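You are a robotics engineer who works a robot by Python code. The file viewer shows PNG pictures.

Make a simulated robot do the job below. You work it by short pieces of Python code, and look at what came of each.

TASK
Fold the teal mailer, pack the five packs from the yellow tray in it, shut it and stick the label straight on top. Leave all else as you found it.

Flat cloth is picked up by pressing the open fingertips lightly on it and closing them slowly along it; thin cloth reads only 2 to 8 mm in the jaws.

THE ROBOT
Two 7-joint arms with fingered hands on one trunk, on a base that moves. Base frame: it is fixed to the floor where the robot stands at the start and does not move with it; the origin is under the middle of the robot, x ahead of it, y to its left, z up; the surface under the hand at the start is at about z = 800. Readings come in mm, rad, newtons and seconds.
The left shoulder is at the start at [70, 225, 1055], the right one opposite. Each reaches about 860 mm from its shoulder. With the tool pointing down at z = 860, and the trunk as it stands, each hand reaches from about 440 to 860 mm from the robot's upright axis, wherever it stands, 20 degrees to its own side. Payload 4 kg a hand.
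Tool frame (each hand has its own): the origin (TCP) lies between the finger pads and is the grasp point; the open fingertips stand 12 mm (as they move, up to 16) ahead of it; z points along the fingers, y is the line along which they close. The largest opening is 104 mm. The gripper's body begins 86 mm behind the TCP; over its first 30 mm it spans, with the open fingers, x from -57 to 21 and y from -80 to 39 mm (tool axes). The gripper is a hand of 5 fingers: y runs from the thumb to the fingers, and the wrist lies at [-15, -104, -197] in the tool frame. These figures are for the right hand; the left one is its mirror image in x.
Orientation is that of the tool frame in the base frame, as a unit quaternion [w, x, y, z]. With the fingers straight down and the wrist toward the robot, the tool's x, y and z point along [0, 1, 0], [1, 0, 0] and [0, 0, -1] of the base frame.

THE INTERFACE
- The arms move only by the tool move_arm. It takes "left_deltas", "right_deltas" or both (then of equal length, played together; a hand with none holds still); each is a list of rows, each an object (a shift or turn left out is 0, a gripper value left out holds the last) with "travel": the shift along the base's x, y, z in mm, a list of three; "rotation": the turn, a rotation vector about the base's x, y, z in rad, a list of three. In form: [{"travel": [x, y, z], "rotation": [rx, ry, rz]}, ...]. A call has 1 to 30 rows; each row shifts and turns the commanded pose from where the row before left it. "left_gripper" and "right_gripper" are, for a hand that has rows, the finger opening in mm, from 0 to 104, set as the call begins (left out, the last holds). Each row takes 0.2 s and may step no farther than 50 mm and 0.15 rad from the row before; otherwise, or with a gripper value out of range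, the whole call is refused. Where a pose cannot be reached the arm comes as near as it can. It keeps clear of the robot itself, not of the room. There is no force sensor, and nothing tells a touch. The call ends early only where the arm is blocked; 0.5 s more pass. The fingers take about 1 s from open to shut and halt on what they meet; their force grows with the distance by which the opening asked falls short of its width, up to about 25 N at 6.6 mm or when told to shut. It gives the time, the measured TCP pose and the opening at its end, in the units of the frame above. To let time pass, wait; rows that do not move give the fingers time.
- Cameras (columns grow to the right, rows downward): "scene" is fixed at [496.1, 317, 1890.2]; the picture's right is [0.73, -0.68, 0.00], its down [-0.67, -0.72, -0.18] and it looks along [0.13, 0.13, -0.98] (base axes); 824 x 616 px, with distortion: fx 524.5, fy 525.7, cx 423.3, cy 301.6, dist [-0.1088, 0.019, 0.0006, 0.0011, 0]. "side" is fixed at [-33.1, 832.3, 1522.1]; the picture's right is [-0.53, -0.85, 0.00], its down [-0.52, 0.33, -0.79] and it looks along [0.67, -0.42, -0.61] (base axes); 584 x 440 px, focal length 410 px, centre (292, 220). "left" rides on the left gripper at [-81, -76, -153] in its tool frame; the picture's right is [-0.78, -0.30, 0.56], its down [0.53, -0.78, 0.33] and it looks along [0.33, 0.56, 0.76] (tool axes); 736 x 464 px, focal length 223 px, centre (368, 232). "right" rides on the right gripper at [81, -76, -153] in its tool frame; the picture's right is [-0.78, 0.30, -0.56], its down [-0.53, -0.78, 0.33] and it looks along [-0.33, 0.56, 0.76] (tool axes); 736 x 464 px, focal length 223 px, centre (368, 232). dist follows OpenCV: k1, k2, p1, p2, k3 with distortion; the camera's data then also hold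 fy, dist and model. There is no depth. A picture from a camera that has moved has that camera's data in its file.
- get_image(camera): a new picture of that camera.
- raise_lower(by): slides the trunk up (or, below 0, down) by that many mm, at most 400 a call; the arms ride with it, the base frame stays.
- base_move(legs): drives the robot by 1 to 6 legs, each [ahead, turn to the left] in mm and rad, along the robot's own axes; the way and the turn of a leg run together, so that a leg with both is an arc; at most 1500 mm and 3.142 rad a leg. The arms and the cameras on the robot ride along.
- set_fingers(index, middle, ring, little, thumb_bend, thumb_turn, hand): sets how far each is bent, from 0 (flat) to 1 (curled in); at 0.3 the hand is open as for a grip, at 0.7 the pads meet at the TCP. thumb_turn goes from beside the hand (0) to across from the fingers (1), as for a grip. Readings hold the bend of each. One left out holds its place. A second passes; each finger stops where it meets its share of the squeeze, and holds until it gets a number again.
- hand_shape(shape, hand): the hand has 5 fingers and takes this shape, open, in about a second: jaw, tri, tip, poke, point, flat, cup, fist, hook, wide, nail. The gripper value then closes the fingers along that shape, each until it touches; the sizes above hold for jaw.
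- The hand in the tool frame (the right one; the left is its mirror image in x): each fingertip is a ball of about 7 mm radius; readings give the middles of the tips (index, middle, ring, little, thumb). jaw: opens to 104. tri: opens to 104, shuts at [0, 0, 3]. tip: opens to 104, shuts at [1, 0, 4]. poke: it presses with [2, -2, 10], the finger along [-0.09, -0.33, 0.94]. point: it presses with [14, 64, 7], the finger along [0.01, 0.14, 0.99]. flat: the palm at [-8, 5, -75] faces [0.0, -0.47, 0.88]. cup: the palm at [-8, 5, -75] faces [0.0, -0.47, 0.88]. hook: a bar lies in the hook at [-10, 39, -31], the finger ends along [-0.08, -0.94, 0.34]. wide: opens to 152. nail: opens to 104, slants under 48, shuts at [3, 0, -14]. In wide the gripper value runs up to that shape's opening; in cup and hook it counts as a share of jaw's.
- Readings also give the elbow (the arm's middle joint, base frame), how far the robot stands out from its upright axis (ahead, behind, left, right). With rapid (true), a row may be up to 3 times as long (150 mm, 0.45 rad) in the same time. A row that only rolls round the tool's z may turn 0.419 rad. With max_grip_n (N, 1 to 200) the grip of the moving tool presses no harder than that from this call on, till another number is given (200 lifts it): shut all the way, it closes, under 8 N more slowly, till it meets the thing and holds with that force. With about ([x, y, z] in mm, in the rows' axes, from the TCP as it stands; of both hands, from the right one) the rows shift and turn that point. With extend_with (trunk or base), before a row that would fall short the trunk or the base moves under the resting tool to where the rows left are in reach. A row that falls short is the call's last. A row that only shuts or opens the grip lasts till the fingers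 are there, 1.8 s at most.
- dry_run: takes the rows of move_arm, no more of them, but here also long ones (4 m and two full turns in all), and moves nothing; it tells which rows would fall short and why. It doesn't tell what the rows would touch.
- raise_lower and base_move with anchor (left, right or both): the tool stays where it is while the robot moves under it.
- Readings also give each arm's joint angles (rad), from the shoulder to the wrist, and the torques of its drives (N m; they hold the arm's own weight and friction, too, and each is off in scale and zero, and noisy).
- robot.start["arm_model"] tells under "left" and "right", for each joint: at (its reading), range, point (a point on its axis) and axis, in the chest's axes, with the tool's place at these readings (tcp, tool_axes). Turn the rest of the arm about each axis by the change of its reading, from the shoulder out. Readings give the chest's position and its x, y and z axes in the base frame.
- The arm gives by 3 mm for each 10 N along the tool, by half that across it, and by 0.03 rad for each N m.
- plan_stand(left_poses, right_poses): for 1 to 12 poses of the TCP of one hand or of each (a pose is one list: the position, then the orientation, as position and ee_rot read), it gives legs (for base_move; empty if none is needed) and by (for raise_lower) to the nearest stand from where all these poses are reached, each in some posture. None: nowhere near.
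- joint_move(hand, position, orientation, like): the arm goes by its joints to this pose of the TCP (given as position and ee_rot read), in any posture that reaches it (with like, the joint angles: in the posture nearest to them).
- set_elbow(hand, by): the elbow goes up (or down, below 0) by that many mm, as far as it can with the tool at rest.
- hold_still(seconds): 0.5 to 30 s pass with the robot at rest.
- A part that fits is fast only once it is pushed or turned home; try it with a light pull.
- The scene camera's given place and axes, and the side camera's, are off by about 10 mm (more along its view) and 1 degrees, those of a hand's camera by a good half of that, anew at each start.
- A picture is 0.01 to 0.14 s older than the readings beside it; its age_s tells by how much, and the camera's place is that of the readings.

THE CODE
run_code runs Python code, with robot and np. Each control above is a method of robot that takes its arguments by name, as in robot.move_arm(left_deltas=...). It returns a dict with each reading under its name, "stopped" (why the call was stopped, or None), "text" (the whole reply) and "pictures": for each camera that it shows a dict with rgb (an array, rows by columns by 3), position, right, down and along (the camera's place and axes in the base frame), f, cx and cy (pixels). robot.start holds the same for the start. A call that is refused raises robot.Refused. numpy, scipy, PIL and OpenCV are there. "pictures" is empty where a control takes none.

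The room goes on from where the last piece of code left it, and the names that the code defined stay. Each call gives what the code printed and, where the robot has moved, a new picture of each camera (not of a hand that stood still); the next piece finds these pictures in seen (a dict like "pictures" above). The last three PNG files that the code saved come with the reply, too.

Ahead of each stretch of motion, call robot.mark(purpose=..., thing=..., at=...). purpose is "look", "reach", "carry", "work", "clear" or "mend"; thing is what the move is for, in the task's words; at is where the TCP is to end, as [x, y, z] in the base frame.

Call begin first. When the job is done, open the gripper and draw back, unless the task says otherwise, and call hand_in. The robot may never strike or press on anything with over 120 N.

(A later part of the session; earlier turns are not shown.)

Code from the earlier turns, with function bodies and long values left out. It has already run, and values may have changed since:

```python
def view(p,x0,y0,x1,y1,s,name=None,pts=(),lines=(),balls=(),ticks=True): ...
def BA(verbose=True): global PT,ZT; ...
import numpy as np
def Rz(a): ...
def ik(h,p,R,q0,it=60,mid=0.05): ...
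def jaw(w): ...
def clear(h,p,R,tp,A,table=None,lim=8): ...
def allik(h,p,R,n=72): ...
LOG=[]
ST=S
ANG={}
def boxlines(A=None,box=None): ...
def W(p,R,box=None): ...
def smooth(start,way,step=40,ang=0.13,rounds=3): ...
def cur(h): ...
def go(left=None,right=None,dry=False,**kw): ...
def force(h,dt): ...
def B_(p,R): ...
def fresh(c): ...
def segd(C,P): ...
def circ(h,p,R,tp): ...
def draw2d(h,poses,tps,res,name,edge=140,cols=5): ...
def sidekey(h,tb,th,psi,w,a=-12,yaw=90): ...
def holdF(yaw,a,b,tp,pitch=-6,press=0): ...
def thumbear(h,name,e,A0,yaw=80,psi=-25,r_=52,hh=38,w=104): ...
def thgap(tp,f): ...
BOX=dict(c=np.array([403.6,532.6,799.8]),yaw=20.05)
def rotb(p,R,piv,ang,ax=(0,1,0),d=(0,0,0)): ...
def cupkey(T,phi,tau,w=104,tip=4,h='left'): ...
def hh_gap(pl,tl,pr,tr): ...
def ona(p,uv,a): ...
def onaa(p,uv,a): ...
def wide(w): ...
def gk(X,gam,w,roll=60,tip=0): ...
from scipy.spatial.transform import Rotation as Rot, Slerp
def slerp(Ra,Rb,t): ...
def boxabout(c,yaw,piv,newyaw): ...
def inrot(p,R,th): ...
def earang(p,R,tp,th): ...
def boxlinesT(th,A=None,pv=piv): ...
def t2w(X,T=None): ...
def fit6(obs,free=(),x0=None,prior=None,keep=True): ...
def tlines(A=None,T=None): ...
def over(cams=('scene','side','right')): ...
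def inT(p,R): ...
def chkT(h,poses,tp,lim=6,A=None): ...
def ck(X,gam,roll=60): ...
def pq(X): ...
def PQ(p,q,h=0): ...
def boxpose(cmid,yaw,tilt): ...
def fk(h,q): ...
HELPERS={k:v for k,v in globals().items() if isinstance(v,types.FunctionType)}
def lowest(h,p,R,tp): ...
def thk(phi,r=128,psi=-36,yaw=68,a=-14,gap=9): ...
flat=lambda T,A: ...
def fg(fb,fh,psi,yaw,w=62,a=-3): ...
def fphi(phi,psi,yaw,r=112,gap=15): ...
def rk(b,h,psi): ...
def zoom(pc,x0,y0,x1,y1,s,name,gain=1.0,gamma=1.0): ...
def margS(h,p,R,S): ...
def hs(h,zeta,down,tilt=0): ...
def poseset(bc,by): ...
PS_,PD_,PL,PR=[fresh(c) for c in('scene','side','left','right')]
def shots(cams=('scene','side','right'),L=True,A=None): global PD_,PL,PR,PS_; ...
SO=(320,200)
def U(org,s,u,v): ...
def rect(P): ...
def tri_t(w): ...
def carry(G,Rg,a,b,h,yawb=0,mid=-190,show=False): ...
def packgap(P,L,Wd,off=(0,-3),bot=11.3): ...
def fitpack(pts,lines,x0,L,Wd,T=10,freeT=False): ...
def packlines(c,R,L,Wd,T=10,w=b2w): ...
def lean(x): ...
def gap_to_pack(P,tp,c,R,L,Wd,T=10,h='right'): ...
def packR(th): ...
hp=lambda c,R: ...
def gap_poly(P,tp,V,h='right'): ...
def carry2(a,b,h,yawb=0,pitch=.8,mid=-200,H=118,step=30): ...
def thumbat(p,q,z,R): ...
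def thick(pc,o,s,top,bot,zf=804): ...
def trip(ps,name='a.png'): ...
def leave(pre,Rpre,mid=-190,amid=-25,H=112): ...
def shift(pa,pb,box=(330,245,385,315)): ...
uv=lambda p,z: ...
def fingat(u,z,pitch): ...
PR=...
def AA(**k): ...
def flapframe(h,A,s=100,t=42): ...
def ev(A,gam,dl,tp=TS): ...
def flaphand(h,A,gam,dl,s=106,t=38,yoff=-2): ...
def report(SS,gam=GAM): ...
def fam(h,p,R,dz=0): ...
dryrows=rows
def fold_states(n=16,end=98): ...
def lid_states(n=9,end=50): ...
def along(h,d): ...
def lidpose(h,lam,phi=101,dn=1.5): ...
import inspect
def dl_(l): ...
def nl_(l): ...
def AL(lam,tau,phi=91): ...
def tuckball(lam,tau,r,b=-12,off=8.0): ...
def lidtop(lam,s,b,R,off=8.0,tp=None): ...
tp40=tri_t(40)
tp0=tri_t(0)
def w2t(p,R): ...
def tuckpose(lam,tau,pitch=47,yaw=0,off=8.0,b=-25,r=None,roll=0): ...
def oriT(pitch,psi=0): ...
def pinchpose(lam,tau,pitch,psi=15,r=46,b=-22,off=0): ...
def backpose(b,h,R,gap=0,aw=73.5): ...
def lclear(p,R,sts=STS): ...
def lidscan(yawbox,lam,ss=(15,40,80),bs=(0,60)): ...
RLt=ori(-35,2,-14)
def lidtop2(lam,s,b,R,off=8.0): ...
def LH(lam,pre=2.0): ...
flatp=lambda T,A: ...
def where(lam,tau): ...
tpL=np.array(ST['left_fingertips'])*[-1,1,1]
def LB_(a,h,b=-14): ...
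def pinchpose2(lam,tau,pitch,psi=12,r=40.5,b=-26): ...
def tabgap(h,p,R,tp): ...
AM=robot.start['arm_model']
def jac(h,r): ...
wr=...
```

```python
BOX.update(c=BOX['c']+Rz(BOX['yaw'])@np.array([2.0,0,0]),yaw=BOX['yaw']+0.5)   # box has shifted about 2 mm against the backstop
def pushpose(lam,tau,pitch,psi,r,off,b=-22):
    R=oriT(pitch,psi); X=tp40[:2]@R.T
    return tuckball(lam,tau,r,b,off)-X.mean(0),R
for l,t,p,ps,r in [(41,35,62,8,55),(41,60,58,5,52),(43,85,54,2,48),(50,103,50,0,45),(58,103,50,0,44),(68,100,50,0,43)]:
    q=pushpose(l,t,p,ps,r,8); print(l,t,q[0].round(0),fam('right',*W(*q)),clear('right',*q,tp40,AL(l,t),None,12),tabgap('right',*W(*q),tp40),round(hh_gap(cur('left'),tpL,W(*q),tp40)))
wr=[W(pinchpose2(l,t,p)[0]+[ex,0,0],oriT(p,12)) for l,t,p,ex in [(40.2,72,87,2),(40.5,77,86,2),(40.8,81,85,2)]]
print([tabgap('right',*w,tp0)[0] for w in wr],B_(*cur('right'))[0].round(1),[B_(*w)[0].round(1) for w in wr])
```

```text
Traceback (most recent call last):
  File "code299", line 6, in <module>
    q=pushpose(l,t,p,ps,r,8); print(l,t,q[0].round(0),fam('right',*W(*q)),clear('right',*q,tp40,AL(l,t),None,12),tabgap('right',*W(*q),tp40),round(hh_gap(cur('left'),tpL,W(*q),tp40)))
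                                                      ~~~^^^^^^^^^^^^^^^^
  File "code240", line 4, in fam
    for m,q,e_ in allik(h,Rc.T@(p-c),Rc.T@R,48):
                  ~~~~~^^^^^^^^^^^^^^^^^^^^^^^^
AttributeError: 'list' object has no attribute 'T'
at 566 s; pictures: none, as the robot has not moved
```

```python
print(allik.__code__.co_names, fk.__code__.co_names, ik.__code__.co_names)
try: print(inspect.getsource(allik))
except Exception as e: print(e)
import traceback
try: allik('right',np.array([500,-100,-300.]),np.eye(3),48)
except Exception: print(traceback.format_exc()[-900:])
```

```text
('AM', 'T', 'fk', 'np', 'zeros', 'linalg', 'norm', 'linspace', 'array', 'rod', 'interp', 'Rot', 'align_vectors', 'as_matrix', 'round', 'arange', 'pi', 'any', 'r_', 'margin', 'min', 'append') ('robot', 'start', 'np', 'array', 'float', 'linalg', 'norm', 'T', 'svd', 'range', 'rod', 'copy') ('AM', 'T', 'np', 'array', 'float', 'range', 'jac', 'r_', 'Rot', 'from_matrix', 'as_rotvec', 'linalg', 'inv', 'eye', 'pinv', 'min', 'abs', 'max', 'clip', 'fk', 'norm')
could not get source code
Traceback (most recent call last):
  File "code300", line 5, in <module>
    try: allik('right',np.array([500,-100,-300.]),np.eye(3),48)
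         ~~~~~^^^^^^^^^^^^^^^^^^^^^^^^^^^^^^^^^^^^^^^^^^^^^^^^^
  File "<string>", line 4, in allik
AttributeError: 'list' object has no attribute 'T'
at 566 s; pictures: none, as the robot has not moved
```

```python
jacF=jac
print(type(HELPERS), list(HELPERS)[:200] if isinstance(HELPERS,dict) else str(HELPERS)[:3000])
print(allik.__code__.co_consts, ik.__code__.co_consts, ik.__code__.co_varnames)
import dis; dis.dis(allik,depth=0) if False else None
```

```text
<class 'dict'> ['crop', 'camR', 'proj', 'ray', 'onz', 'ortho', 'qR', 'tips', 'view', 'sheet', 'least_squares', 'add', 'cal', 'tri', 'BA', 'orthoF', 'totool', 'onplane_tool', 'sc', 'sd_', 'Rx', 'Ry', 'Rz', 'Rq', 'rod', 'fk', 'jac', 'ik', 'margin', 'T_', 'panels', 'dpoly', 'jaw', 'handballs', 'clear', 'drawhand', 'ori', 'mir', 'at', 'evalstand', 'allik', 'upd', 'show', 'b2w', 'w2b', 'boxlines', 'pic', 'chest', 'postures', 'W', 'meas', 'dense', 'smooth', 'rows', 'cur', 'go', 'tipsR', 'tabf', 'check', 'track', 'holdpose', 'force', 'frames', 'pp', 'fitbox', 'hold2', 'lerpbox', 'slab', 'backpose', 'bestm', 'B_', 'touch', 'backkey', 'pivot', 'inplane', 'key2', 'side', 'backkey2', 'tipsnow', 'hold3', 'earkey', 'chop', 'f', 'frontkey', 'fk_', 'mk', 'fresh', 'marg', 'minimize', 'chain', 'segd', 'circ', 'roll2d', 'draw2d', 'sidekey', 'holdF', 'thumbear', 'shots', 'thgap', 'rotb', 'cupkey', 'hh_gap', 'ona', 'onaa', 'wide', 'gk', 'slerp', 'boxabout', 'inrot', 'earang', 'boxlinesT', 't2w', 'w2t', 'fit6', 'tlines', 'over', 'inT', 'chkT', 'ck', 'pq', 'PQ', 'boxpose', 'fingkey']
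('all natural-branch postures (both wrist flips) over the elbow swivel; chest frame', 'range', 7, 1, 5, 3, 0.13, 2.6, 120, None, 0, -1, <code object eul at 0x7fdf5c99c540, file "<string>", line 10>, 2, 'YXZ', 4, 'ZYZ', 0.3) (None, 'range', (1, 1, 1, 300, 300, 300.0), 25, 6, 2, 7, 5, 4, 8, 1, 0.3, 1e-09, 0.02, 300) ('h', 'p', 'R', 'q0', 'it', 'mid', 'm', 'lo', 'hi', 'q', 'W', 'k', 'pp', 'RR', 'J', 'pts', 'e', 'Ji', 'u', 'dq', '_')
at 566 s; pictures: none, as the robot has not moved
```

```python
jac=HELPERS['jac']; w2t2=w2t; w2t=HELPERS['w2t']
AM={h:{k:np.array(v,float) for k,v in robot.start['arm_model'][h].items()} for h in ('left','right')}
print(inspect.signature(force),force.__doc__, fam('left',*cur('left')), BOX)
for l,t,p,ps,r in [(41,35,62,8,55),(41,60,58,5,52),(43,85,54,2,48),(50,103,50,0,45),(58,103,50,0,44),(68,100,50,0,43)]:
    q=pushpose(l,t,p,ps,r,8); print(l,t,q[0].round(0),fam('right',*W(*q)),clear('right',*q,tp40,AL(l,t),None,12),tabgap('right',*W(*q),tp40),round(hh_gap(cur('left'),tpL,W(*q),tp40)))
wr=[W(pinchpose2(l,t,p)[0]+[ex,0,0],oriT(p,12)) for l,t,p,ex in [(40.2,72,87,2),(40.5,77,86,2),(40.8,81,85,2)]]
print([tabgap('right',*w,tp0)[0] for w in wr],B_(*cur('right'))[0].round(1),[B_(*w)[0].round(1) for w in wr])
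```

```text
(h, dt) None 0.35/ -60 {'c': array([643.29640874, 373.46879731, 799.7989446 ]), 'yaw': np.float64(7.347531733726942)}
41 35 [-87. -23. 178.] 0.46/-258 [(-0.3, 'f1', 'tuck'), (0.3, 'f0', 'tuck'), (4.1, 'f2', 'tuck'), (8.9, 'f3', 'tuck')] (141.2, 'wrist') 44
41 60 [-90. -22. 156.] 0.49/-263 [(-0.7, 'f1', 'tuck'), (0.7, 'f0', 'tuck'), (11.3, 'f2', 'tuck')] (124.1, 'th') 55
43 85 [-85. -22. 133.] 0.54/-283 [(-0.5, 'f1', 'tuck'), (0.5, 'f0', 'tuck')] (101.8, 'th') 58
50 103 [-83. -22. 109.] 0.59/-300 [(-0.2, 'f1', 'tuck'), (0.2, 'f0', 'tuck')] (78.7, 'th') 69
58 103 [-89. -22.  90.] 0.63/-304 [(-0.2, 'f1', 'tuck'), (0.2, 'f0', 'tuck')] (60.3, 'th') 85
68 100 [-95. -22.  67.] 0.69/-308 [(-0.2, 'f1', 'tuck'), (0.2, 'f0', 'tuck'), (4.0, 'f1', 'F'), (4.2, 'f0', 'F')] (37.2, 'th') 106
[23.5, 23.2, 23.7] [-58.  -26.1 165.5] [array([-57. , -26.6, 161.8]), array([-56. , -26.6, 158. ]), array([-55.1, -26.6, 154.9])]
at 566 s; pictures: none, as the robot has not moved
```

```python
robot.mark(purpose='work',thing='tuck flap of the mailer lid',at=[float(v) for v in W(*pushpose(42.5,80,55,3,49,4))[0]])
go(right=wr)
where(40.8,64)
PA=fresh('right'); view(PA,0,120,480,464,3,'c.png',lines=boxlines(AL(40.8,64)))
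up=[W(np.array([-68,-26,168.]),oriT(80,11)),W(np.array([-79,-25,179.]),oriT(73,10)),W(np.array([-87,-24,185.]),oriT(66,9)),W(*pushpose(41,35,61,8,55,11))]
arc=[W(*pushpose(l,t,p,ps,r,o)) for l,t,p,ps,r,o in [(41,43,60,7,54.3,7),(41,51,59,6,53.3,5),(41,59,58,5,52.2,4),(41.3,66,57,4.5,51.2,4),(41.8,73,56,4,50.2,4),(42.5,80,55,3,49,4)]]
go(right=up+arc,right_gripper=40)
shots(('scene','right'),L=True,A=AL(42.5,80)); where(42.5,80); print(ST['right_joint torques'])
```

```text
right off target [-5.1 -1.   5. ] turn [ 0.003 -0.022 -0.005] w 6.4
L [77.4 -9.9 69. ] -7.0 1.2
L [84.7  9.5 67.7] -12.7 5.8
L [89.5 -6.9 72. ] -12.6 12.3
R [-57.8 -17.4 172.4] 38.9 2.9
R [-52.8 -34.8 174.7] 33.5 3.9
R [-59.9 -26.6 156.4] 45.0 -12.0
right off target [-2.8 -0.6 -1. ] turn [-0.006 -0.002 -0.002] w 40.9
L [ 73.3 -10.3  67.4] -5.4 -3.1
L [78.6  7.3 67.5] -8.9 0.8
L [86.5 -8.5 71.3] -11.5 9.2
R [-68.3 -13.1 152.9] 51.3 4.4
R [-69.2 -31.1 153.7] 51.7 5.6
R [-100.9  -22.6  107.7] 103.1 -16.1
[6.36, -0.1, 3.64, 7.36, -0.51, 0.03, 0.08]
at 569 s; pictures: scene, right, left, side, c.png, a.png, b.png
```

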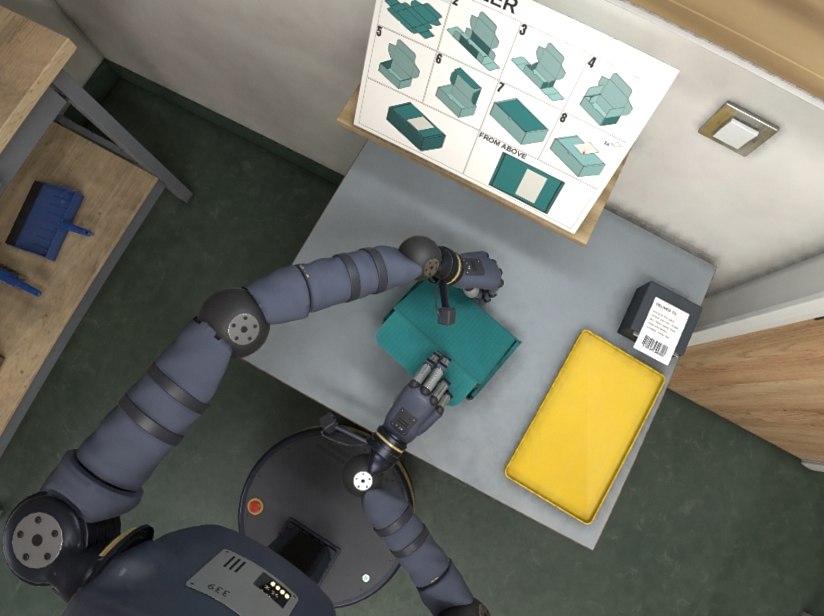

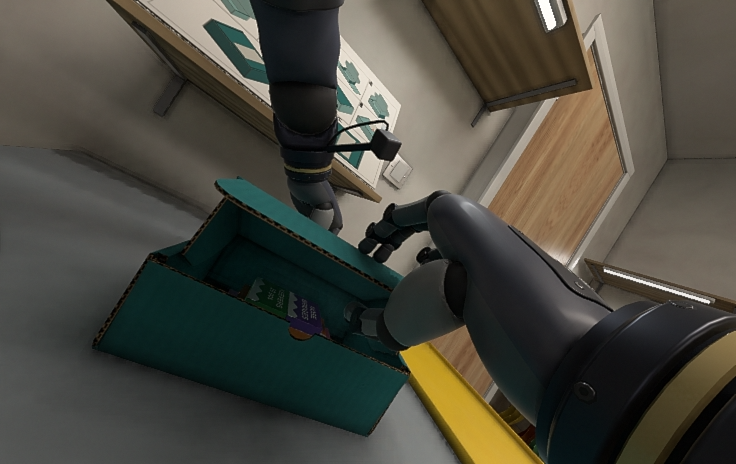

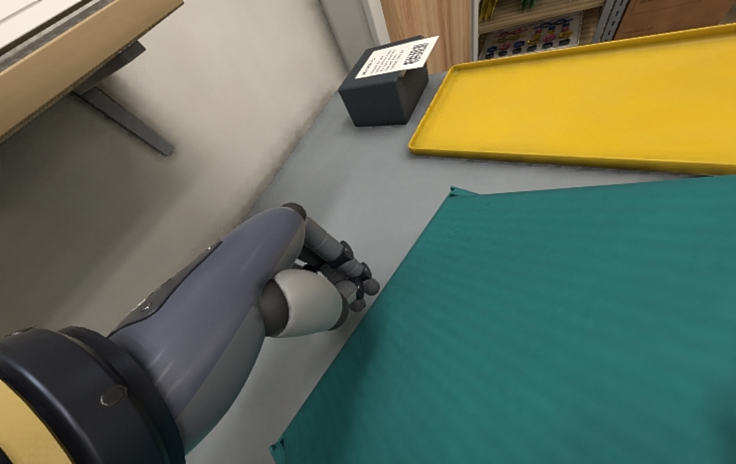

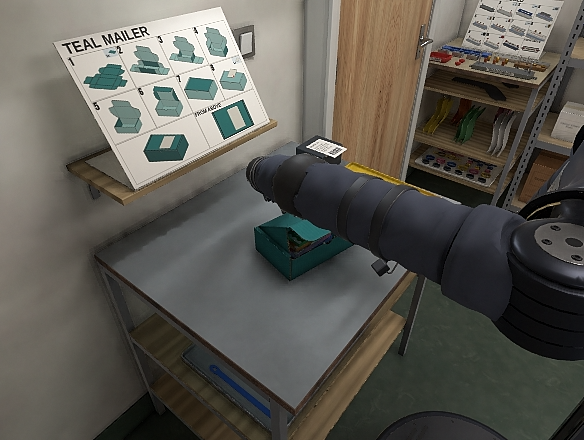

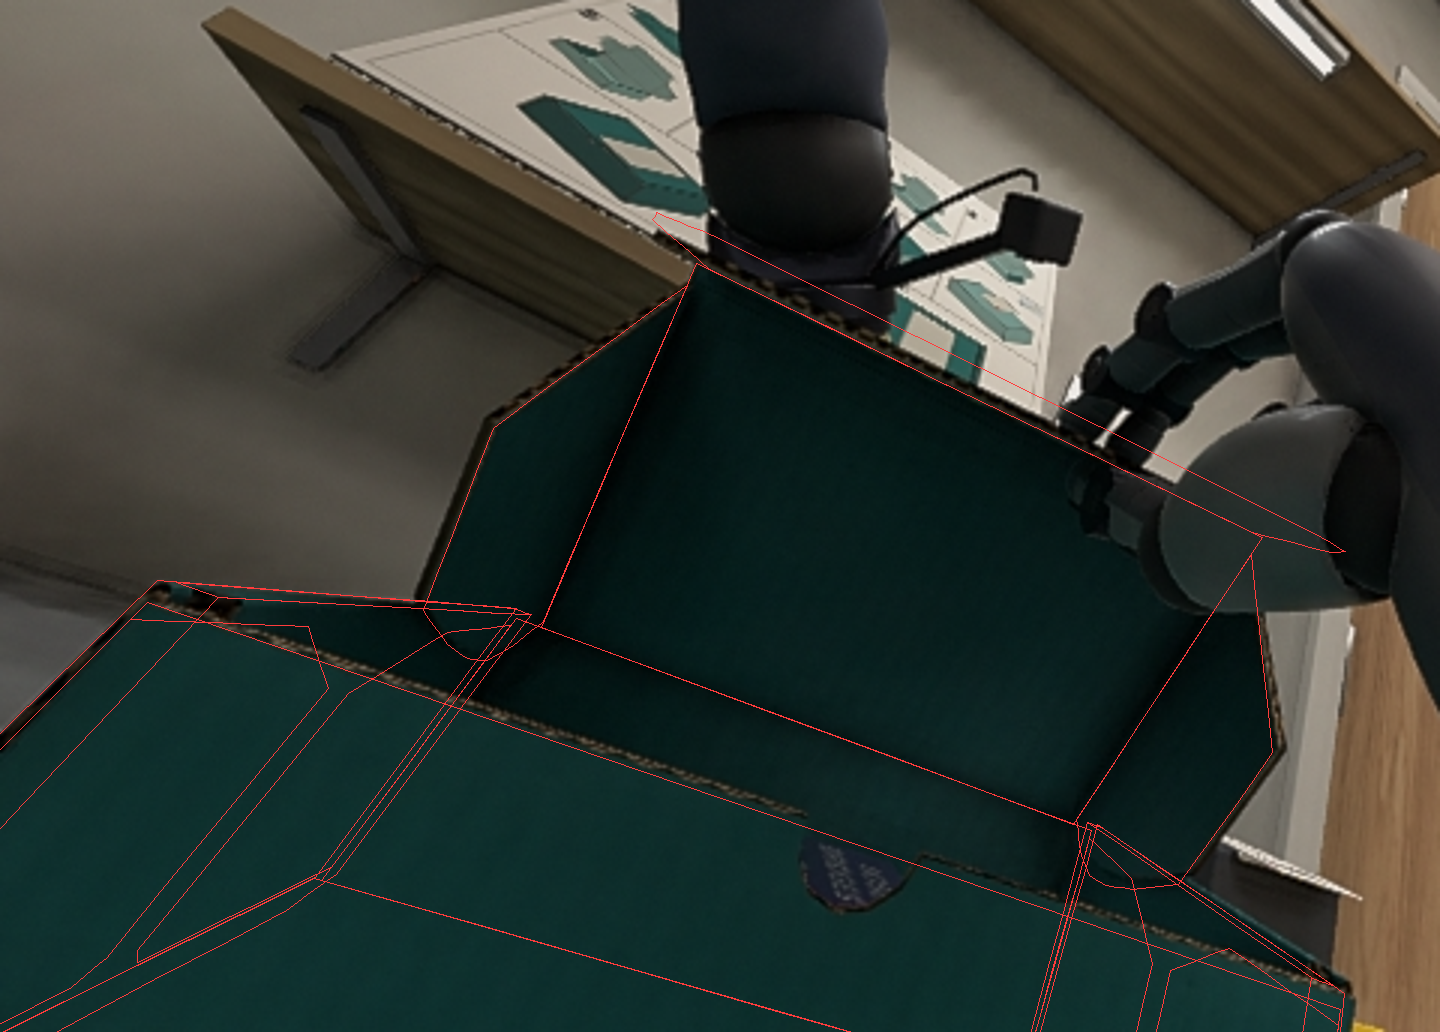

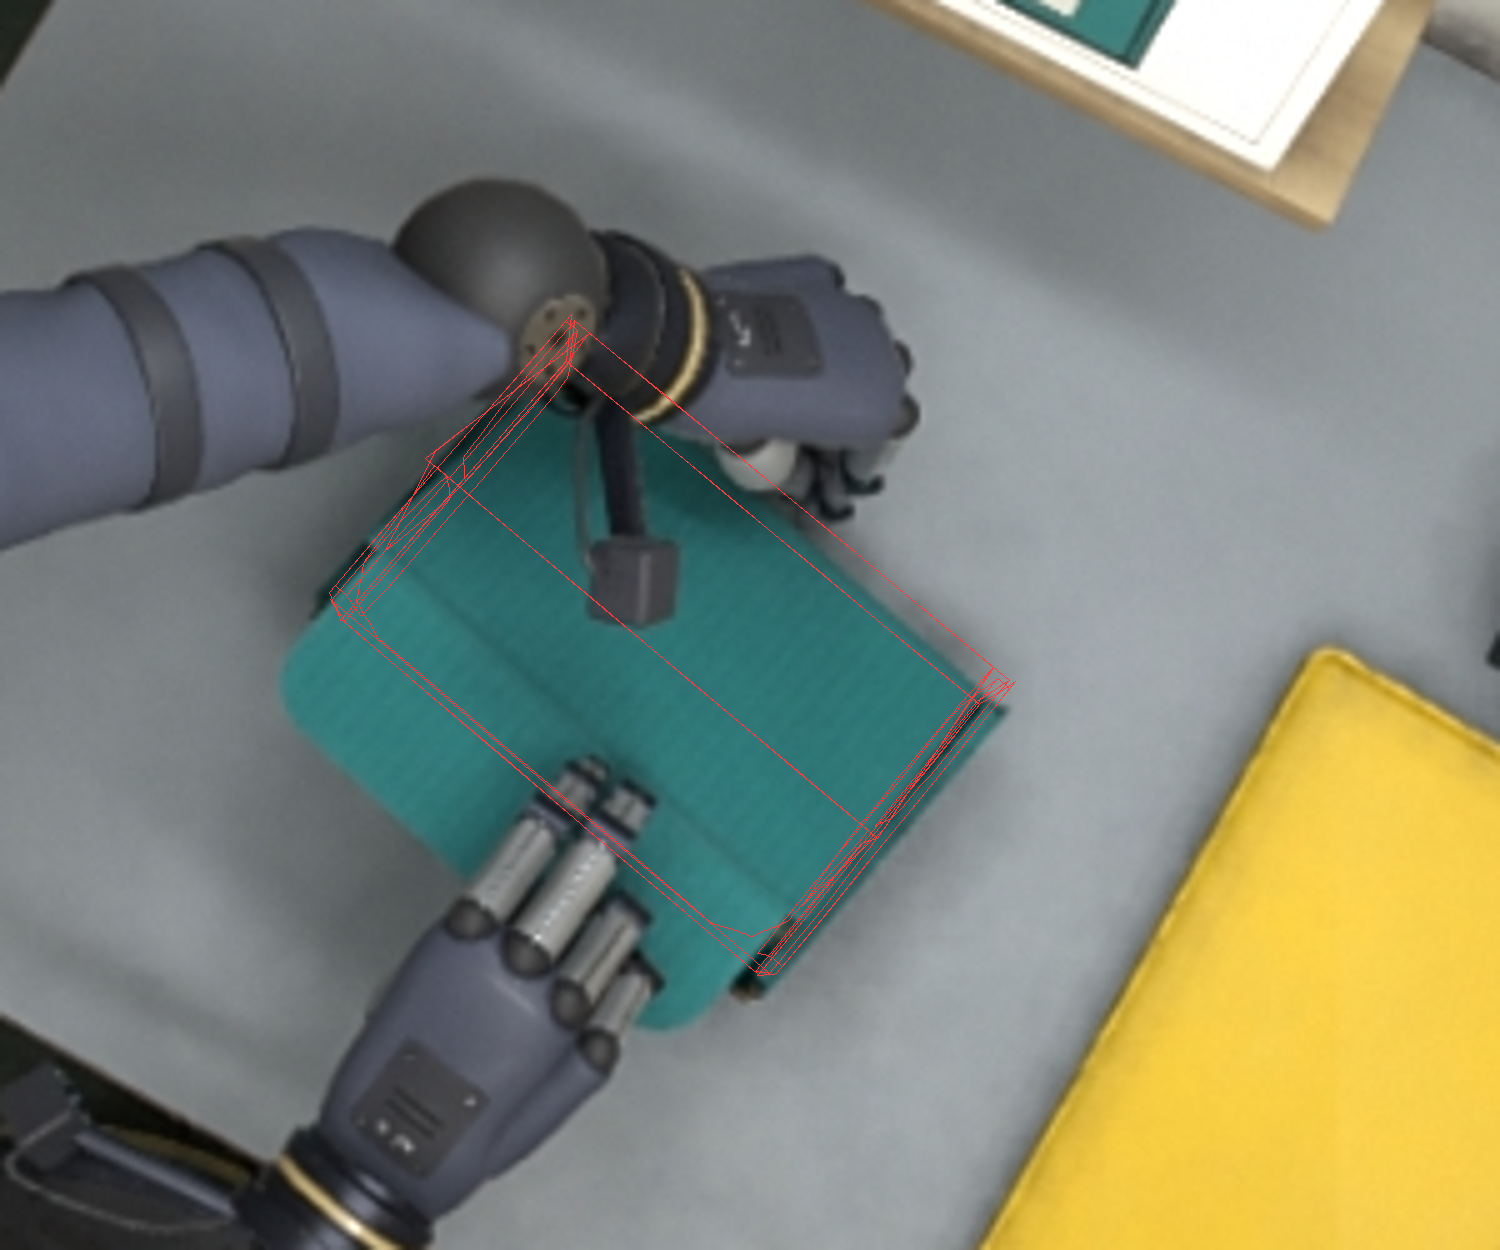

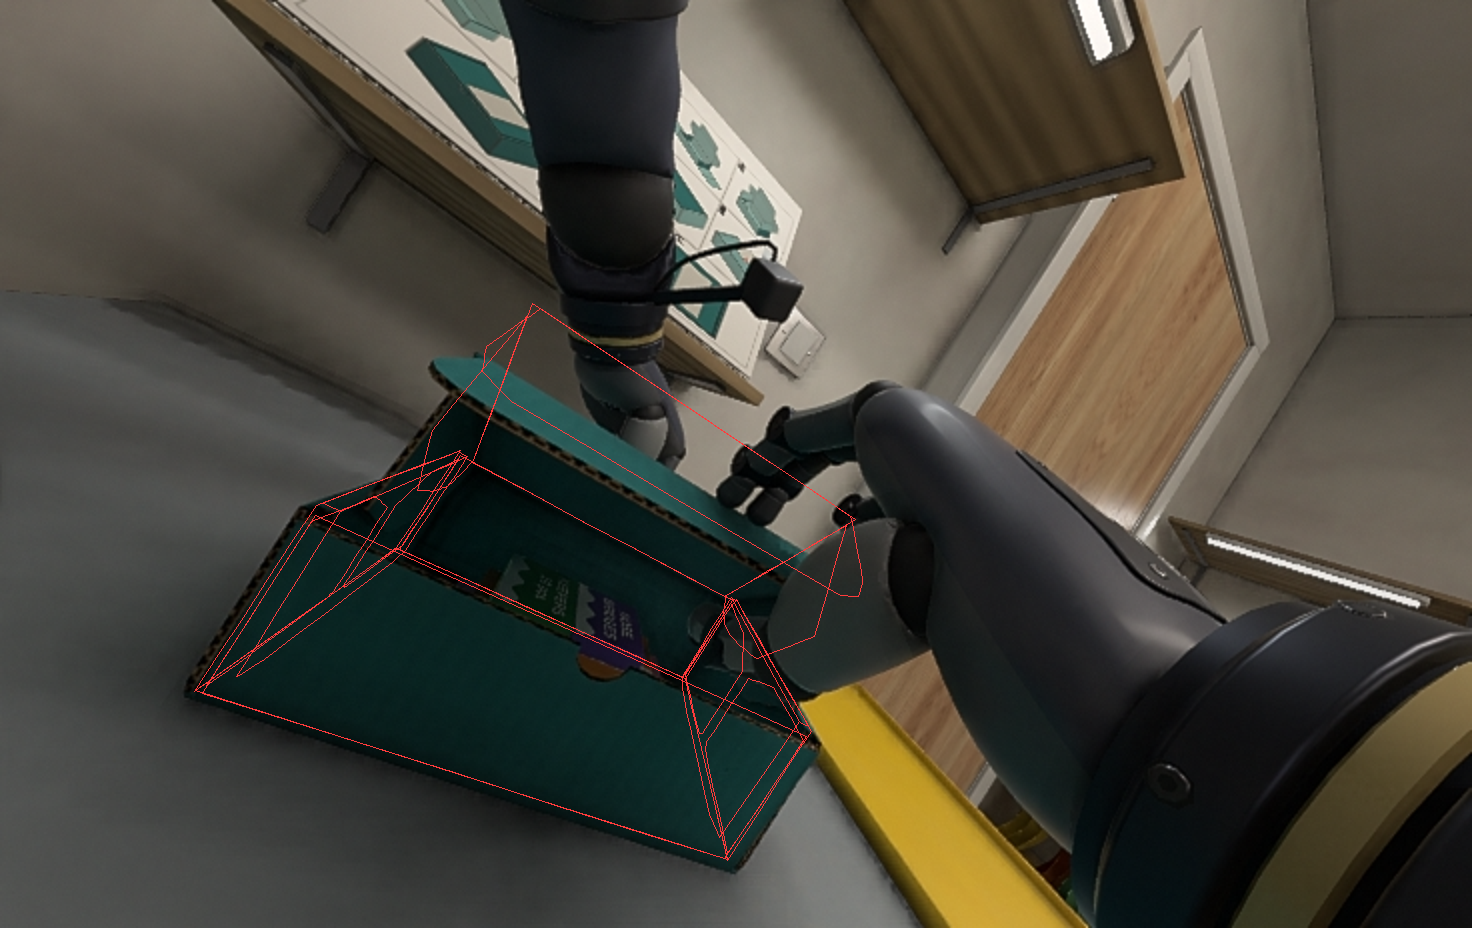

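```python
zoom(PL,260,150,736,464,3,'a.png',1.4,0.75); zoom(PR,80,160,440,450,4,'b.png',2.2,0.6); zoom(PD_,240,170,380,295,9,'c.png',1.3,0.75)
print(np.round(ST['left_fingertips'],1),ST['left_bend'],ST['right_bend'],[ (r['time'],r['right_bend']) for r in LOG[-4:]])
```

```text
[[ -7.2  -0.8   2.8]
 [  9.6  -6.6  -1.7]
 [ 24.7  -4.6 -65. ]
 [ 36.6  -4.8 -69.6]
 [  0.7   9.1  -2.8]] [0.72, 0.75, 1.0, 1.0, 0.74, 1.0] [0.55, 0.55, 0.95, 0.96, 0.55, 1.0] [(563.2, [0.66, 0.67, 1.0, 1.0, 0.74, 1.0]), (565.3, [0.62, 0.62, 1.0, 1.0, 0.73, 1.0]), (566.8, [0.65, 0.64, 1.0, 1.0, 0.72, 1.0]), (569.3, [0.55, 0.55, 0.95, 0.96, 0.55, 1.0])]
at 569 s; pictures: a.png, b.png, c.png
```

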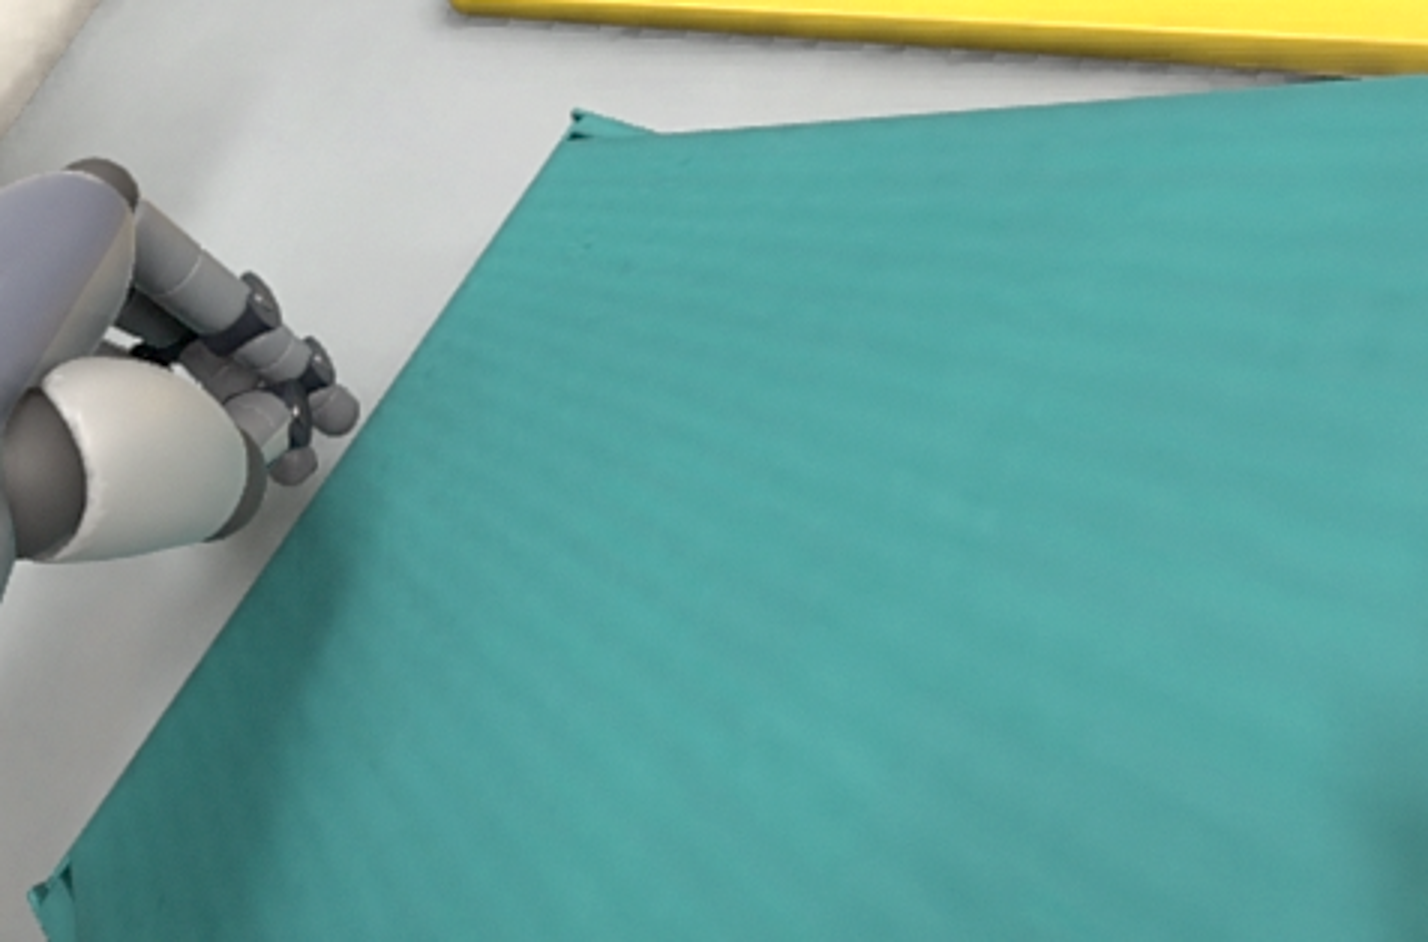

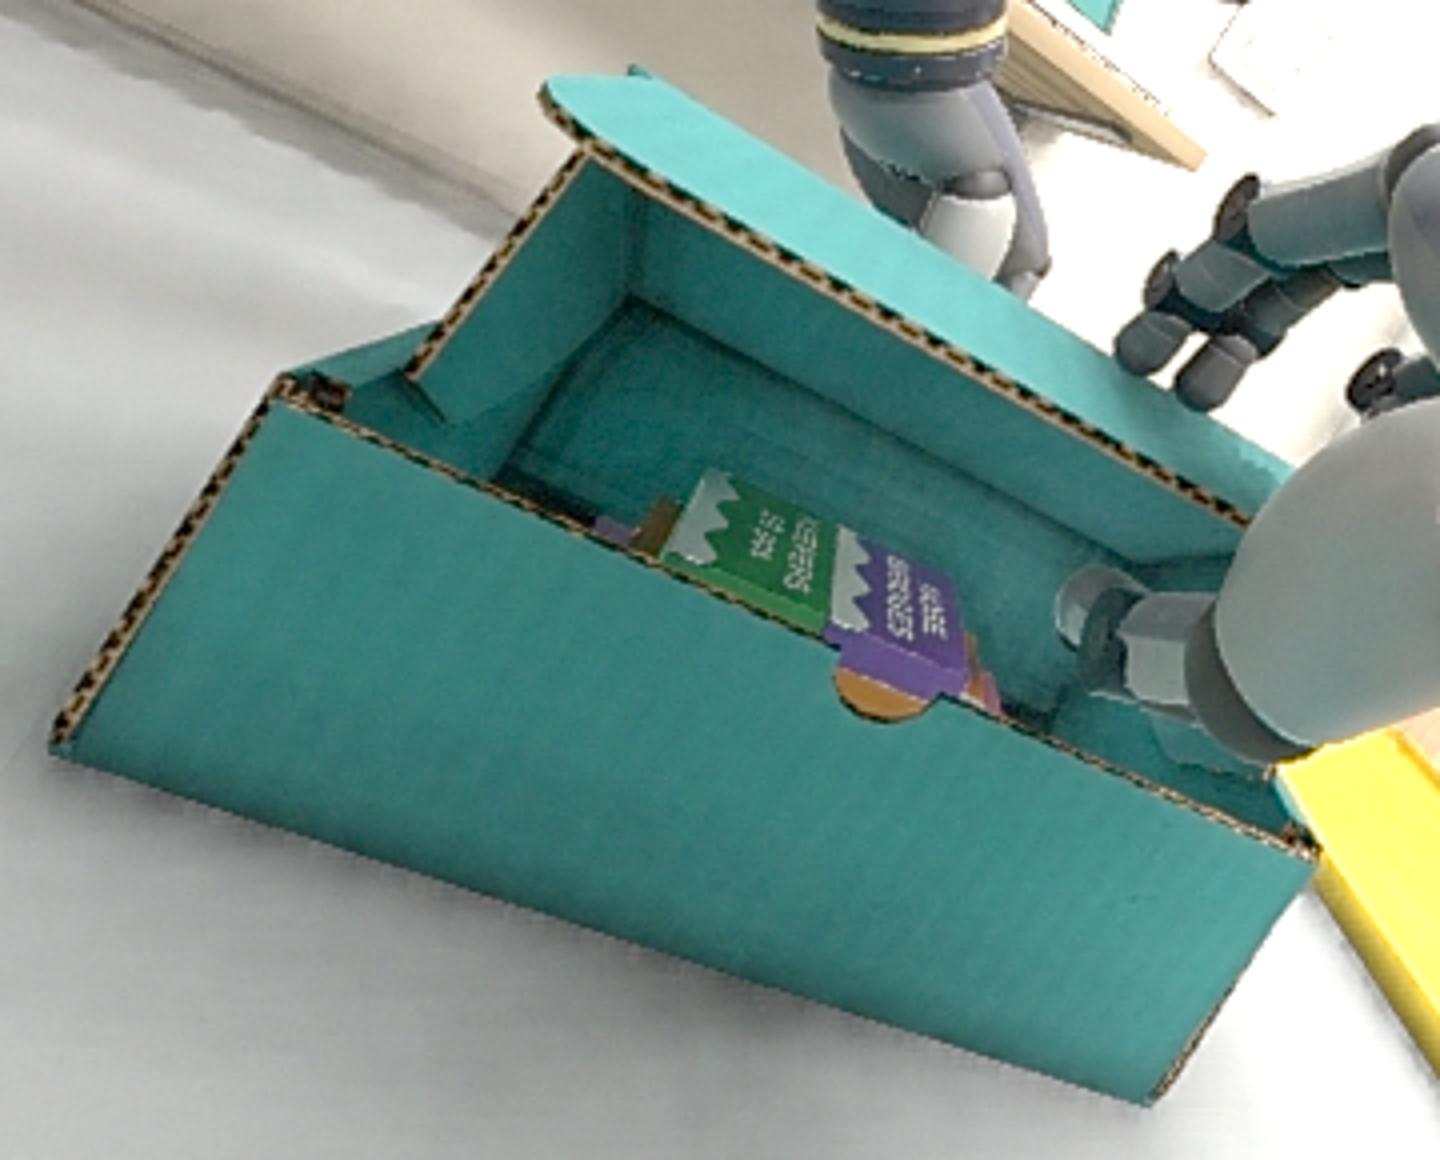

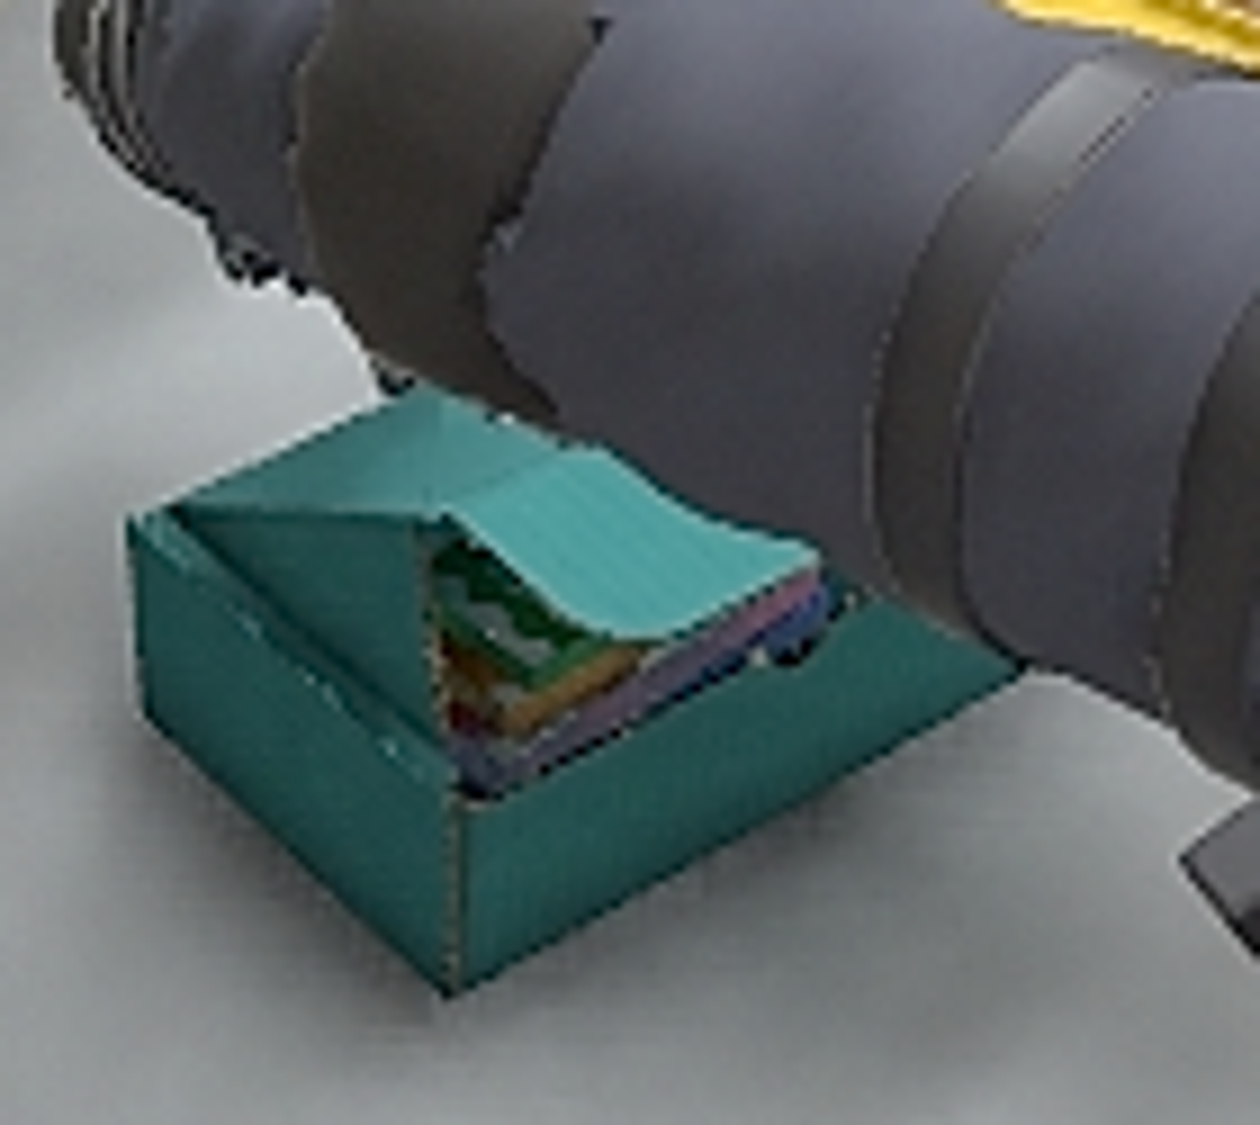

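```python
ANG.update(lid=58,tuck=33,B=90)
obs=[(PS_,SO,5,[('B',144.5,-110,1008,711),('F',-144.5,-110,747,1000),('lid',284.5,-102,795,918)]),
(PL,(260,150),3,[('B',144.5,-110,576,110),('B',144.5,110,30,893)]),
(PR,(80,160),4,[('F',-144.5,110,278,385),('F',-144.5,-110,1315,858),('F',-72,110,52,748),('F',-72,-110,1150,1104),('lid',284.5,102,633,68),('tuck',351,78,590,142),('lid',144.5,102,630,298),('lid',144.5,-102,1135,562)]),
(PD_,(240,170),9,[('B',144.5,110,126,520),('B',72,110,146,712),('F',-72,110,450,996),('F',-144.5,110,456,802),('lid',284.5,102,425,520),('tuck',351,78,655,642)])]
x=fit6(obs,free=('lid','tuck','B','F'),x0=[635,372,800,6,0,0],prior=flatp); print(x.round(1))
BOX.update(c=np.array([x[0],x[1],ZT]),yaw=x[3])
lam,tau=ANG['lid']+ANG['B']-90,ANG['tuck']; where(lam,tau)
print([(w,jaw(w)[[0,1,4]].round(1).tolist()) for w in (4,8)])
```

```text
pose [ 6.369e+02  3.734e+02  8.013e+02  5.700e+00 -3.000e-01 -1.000e-01] {'lid': 57.5, 'tuck': 35.7, 'B': 91.4, 'F': 87.2} res [2.6 1.6 0.4 5.3 5.5 0.9 1.8 0.5 4.2 4.1 3.  2.8 1.7 1.9 1.  0.5 0.7 0.2
 1.7]
[ 6.369e+02  3.734e+02  8.013e+02  5.700e+00 -3.000e-01 -1.000e-01
  5.750e+01  3.570e+01  9.140e+01  8.720e+01]
L [80.  -8.7 67.4] -10.0 -1.1
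L [84.7  9.  67.5] -14.0 1.5
L [93.1 -6.6 71.3] -19.2 9.0
R [-61.5 -15.5 152.9] 13.0 8.1
R [-61.9 -33.6 153.7] 13.4 9.0
R [-93.8 -26.  107.7] 48.8 -34.3
[(4, [[6.0, 9.0, 4.0], [-11.0, 9.0, 4.0], [0.0, -10.0, 3.0]]), (8, [[6.0, 11.0, 3.9], [-11.0, 11.0, 4.0], [0.0, -12.0, 2.9]])]
at 569 s; pictures: none, as the robot has not moved
```

```python
tp6=tri_t(6); Xth=(tp6[4]*[-1,1,1])@RLt.T
def LB2(a,h=64,b=-14): return np.array([a,b,h])-Xth,RLt
for a in (80,82,84): print(a,clear('left',*LB2(a),tp6,AL(40,40),None,25)[:4])
print(B_(*cur('left'))[0].round(1),LB2(82.5)[0].round(1),fam('left',*W(*LB2(82.5))))
def pinchpose3(lam,tau,pitch,psi=8,r=54,b=-22):
    R=oriT(pitch,psi); return tuckball(lam,tau,r,b,0)-R@np.array([0,2,3]),R
q=pinchpose3(50,33,84); print(q[0].round(1),B_(*cur('right'))[0].round(1),tabgap('right',*W(*q),tp40))
wr=smooth(cur('right'),[W(np.array([-92,-22,152.]),oriT(66,5)),W(*q)],step=12,ang=0.1)
for w in wr: print(B_(*w)[0].round(0),clear('right',*B_(*w),tp40,AL(58,35),None,10)[:2],clear('right',*B_(*w),tp40,AL(49,33),None,10)[:2])
print(robot.dry_run(right_deltas=dryrows('right',wr),left_deltas=dryrows('left',[W(*LB2(82.5))]*len(wr)))['text'][:30])
```

```text
80 [(-0.9, 'th', 'B'), (-0.5, 'th', 'lid'), (12.2, 'f0', 'B'), (13.6, 'f0', 'lid')]
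82 [(1.1, 'th', 'B'), (1.4, 'th', 'lid'), (14.2, 'f0', 'B'), (15.4, 'f0', 'lid')]
84 [(3.1, 'th', 'B'), (3.2, 'th', 'lid'), (16.2, 'f0', 'B'), (17.3, 'f0', 'lid')]
[86.4 -3.8 68.2] [ 91.9 -19.6  67.2] 0.25/ -68
[-92.  -22.4 168.4] [-77.7 -25.1 133.8] (55.7, 'wrist')
[-84. -24. 142.] [(7.6, 'th', 'tuck'), (8.1, 'f1', 'tuck')] [(-9.7, 'f2', 'tuck'), (-7.0, 'f1', 'tuck')]
[-89. -23. 149.] [(5.5, 'th', 'tuck')] [(-7.7, 'f2', 'tuck'), (-7.5, 'f1', 'tuck')]
[-91. -22. 155.] [(2.8, 'th', 'tuck')] [(-2.5, 'f2', 'tuck'), (-1.2, 'f1', 'tuck')]
[-92. -22. 160.] [(0.0, 'th', 'tuck')] [(1.9, 'f2', 'tuck'), (4.3, 'f1', 'tuck')]
[-92. -22. 164.] [(-3.0, 'th', 'tuck')] [(5.5, 'f2', 'tuck'), (6.6, 'f3', 'tuck')]
[-92. -22. 168.] [(-6.1, 'th', 'tuck')] [(8.8, 'f3', 'tuck'), (8.9, 'f2', 'tuck')]
every row is in reach
left fin
at 569 s; pictures: scene, side
```

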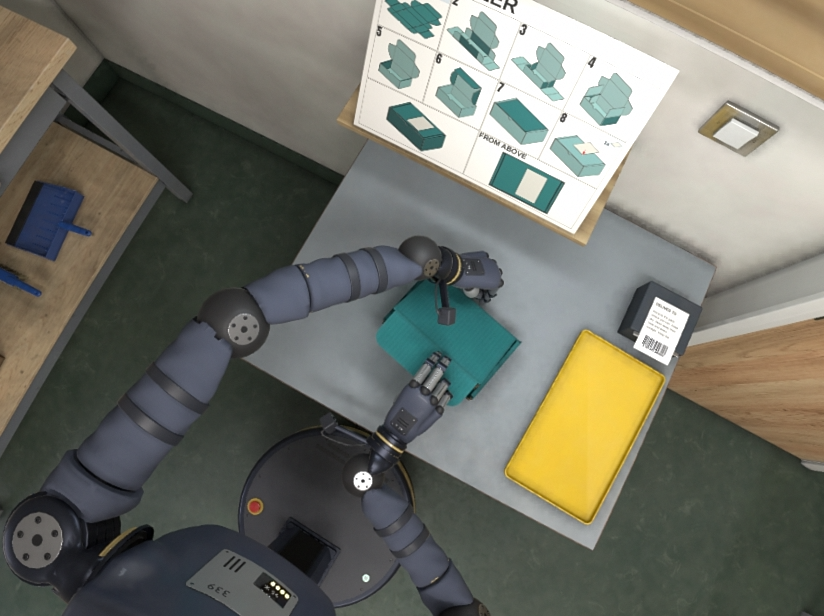

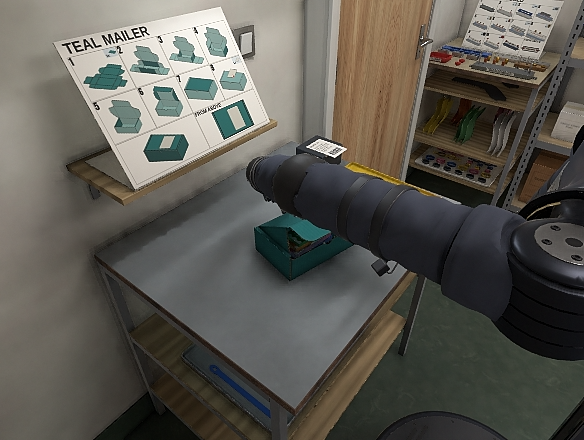

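```python
q=pinchpose3(51,33,84)
wr=smooth(cur('right'),[W(np.array([-80,-23,160.]),oriT(68,5)),W(*q)],step=12,ang=0.1)
wl=[W(*LB2(84,65,-4)),W(*LB2(84,64,-7))]+[W(*LB2(82,64,-8))]*(len(wr)-2)
robot.mark(purpose='mend',thing='tuck flap of the mailer lid',at=[float(v) for v in wr[-1][0]])
go(right=wr,left=wl,left_gripper=6)
shots(('scene','left','right'),L=True,A=AL(51,33)); where(51,33); print(np.round(ST['left_fingertips'],1))
```

```text
left off target [-1.4 -0.8  0.7] turn [ 0.003 -0.006  0.002] w 1.9
right off target [-1.  -1.7 -1.4] turn [ 0.001 -0.002 -0.002] w 39.5
L [ 86.6 -21.3  69.1] -14.1 5.8
L [92.1 -2.3 69.1] -18.3 9.2
L [ 98.  -18.4  72.1] -21.1 15.3
R [-89.1 -15.2 191. ] 55.1 23.7
R [-86.9 -31.8 190.2] 52.8 23.2
R [-94.3 -23.7 135.8] 54.5 -31.7
[[ -7.8   1.4   0.7]
 [ 10.4  -4.9  -4. ]
 [ 25.4  -6.6 -55. ]
 [ 37.5  -7.9 -61.8]
 [  0.2   9.2  -4. ]]
at 571 s; pictures: scene, right, left, side, a.png, b.png, c.png
```

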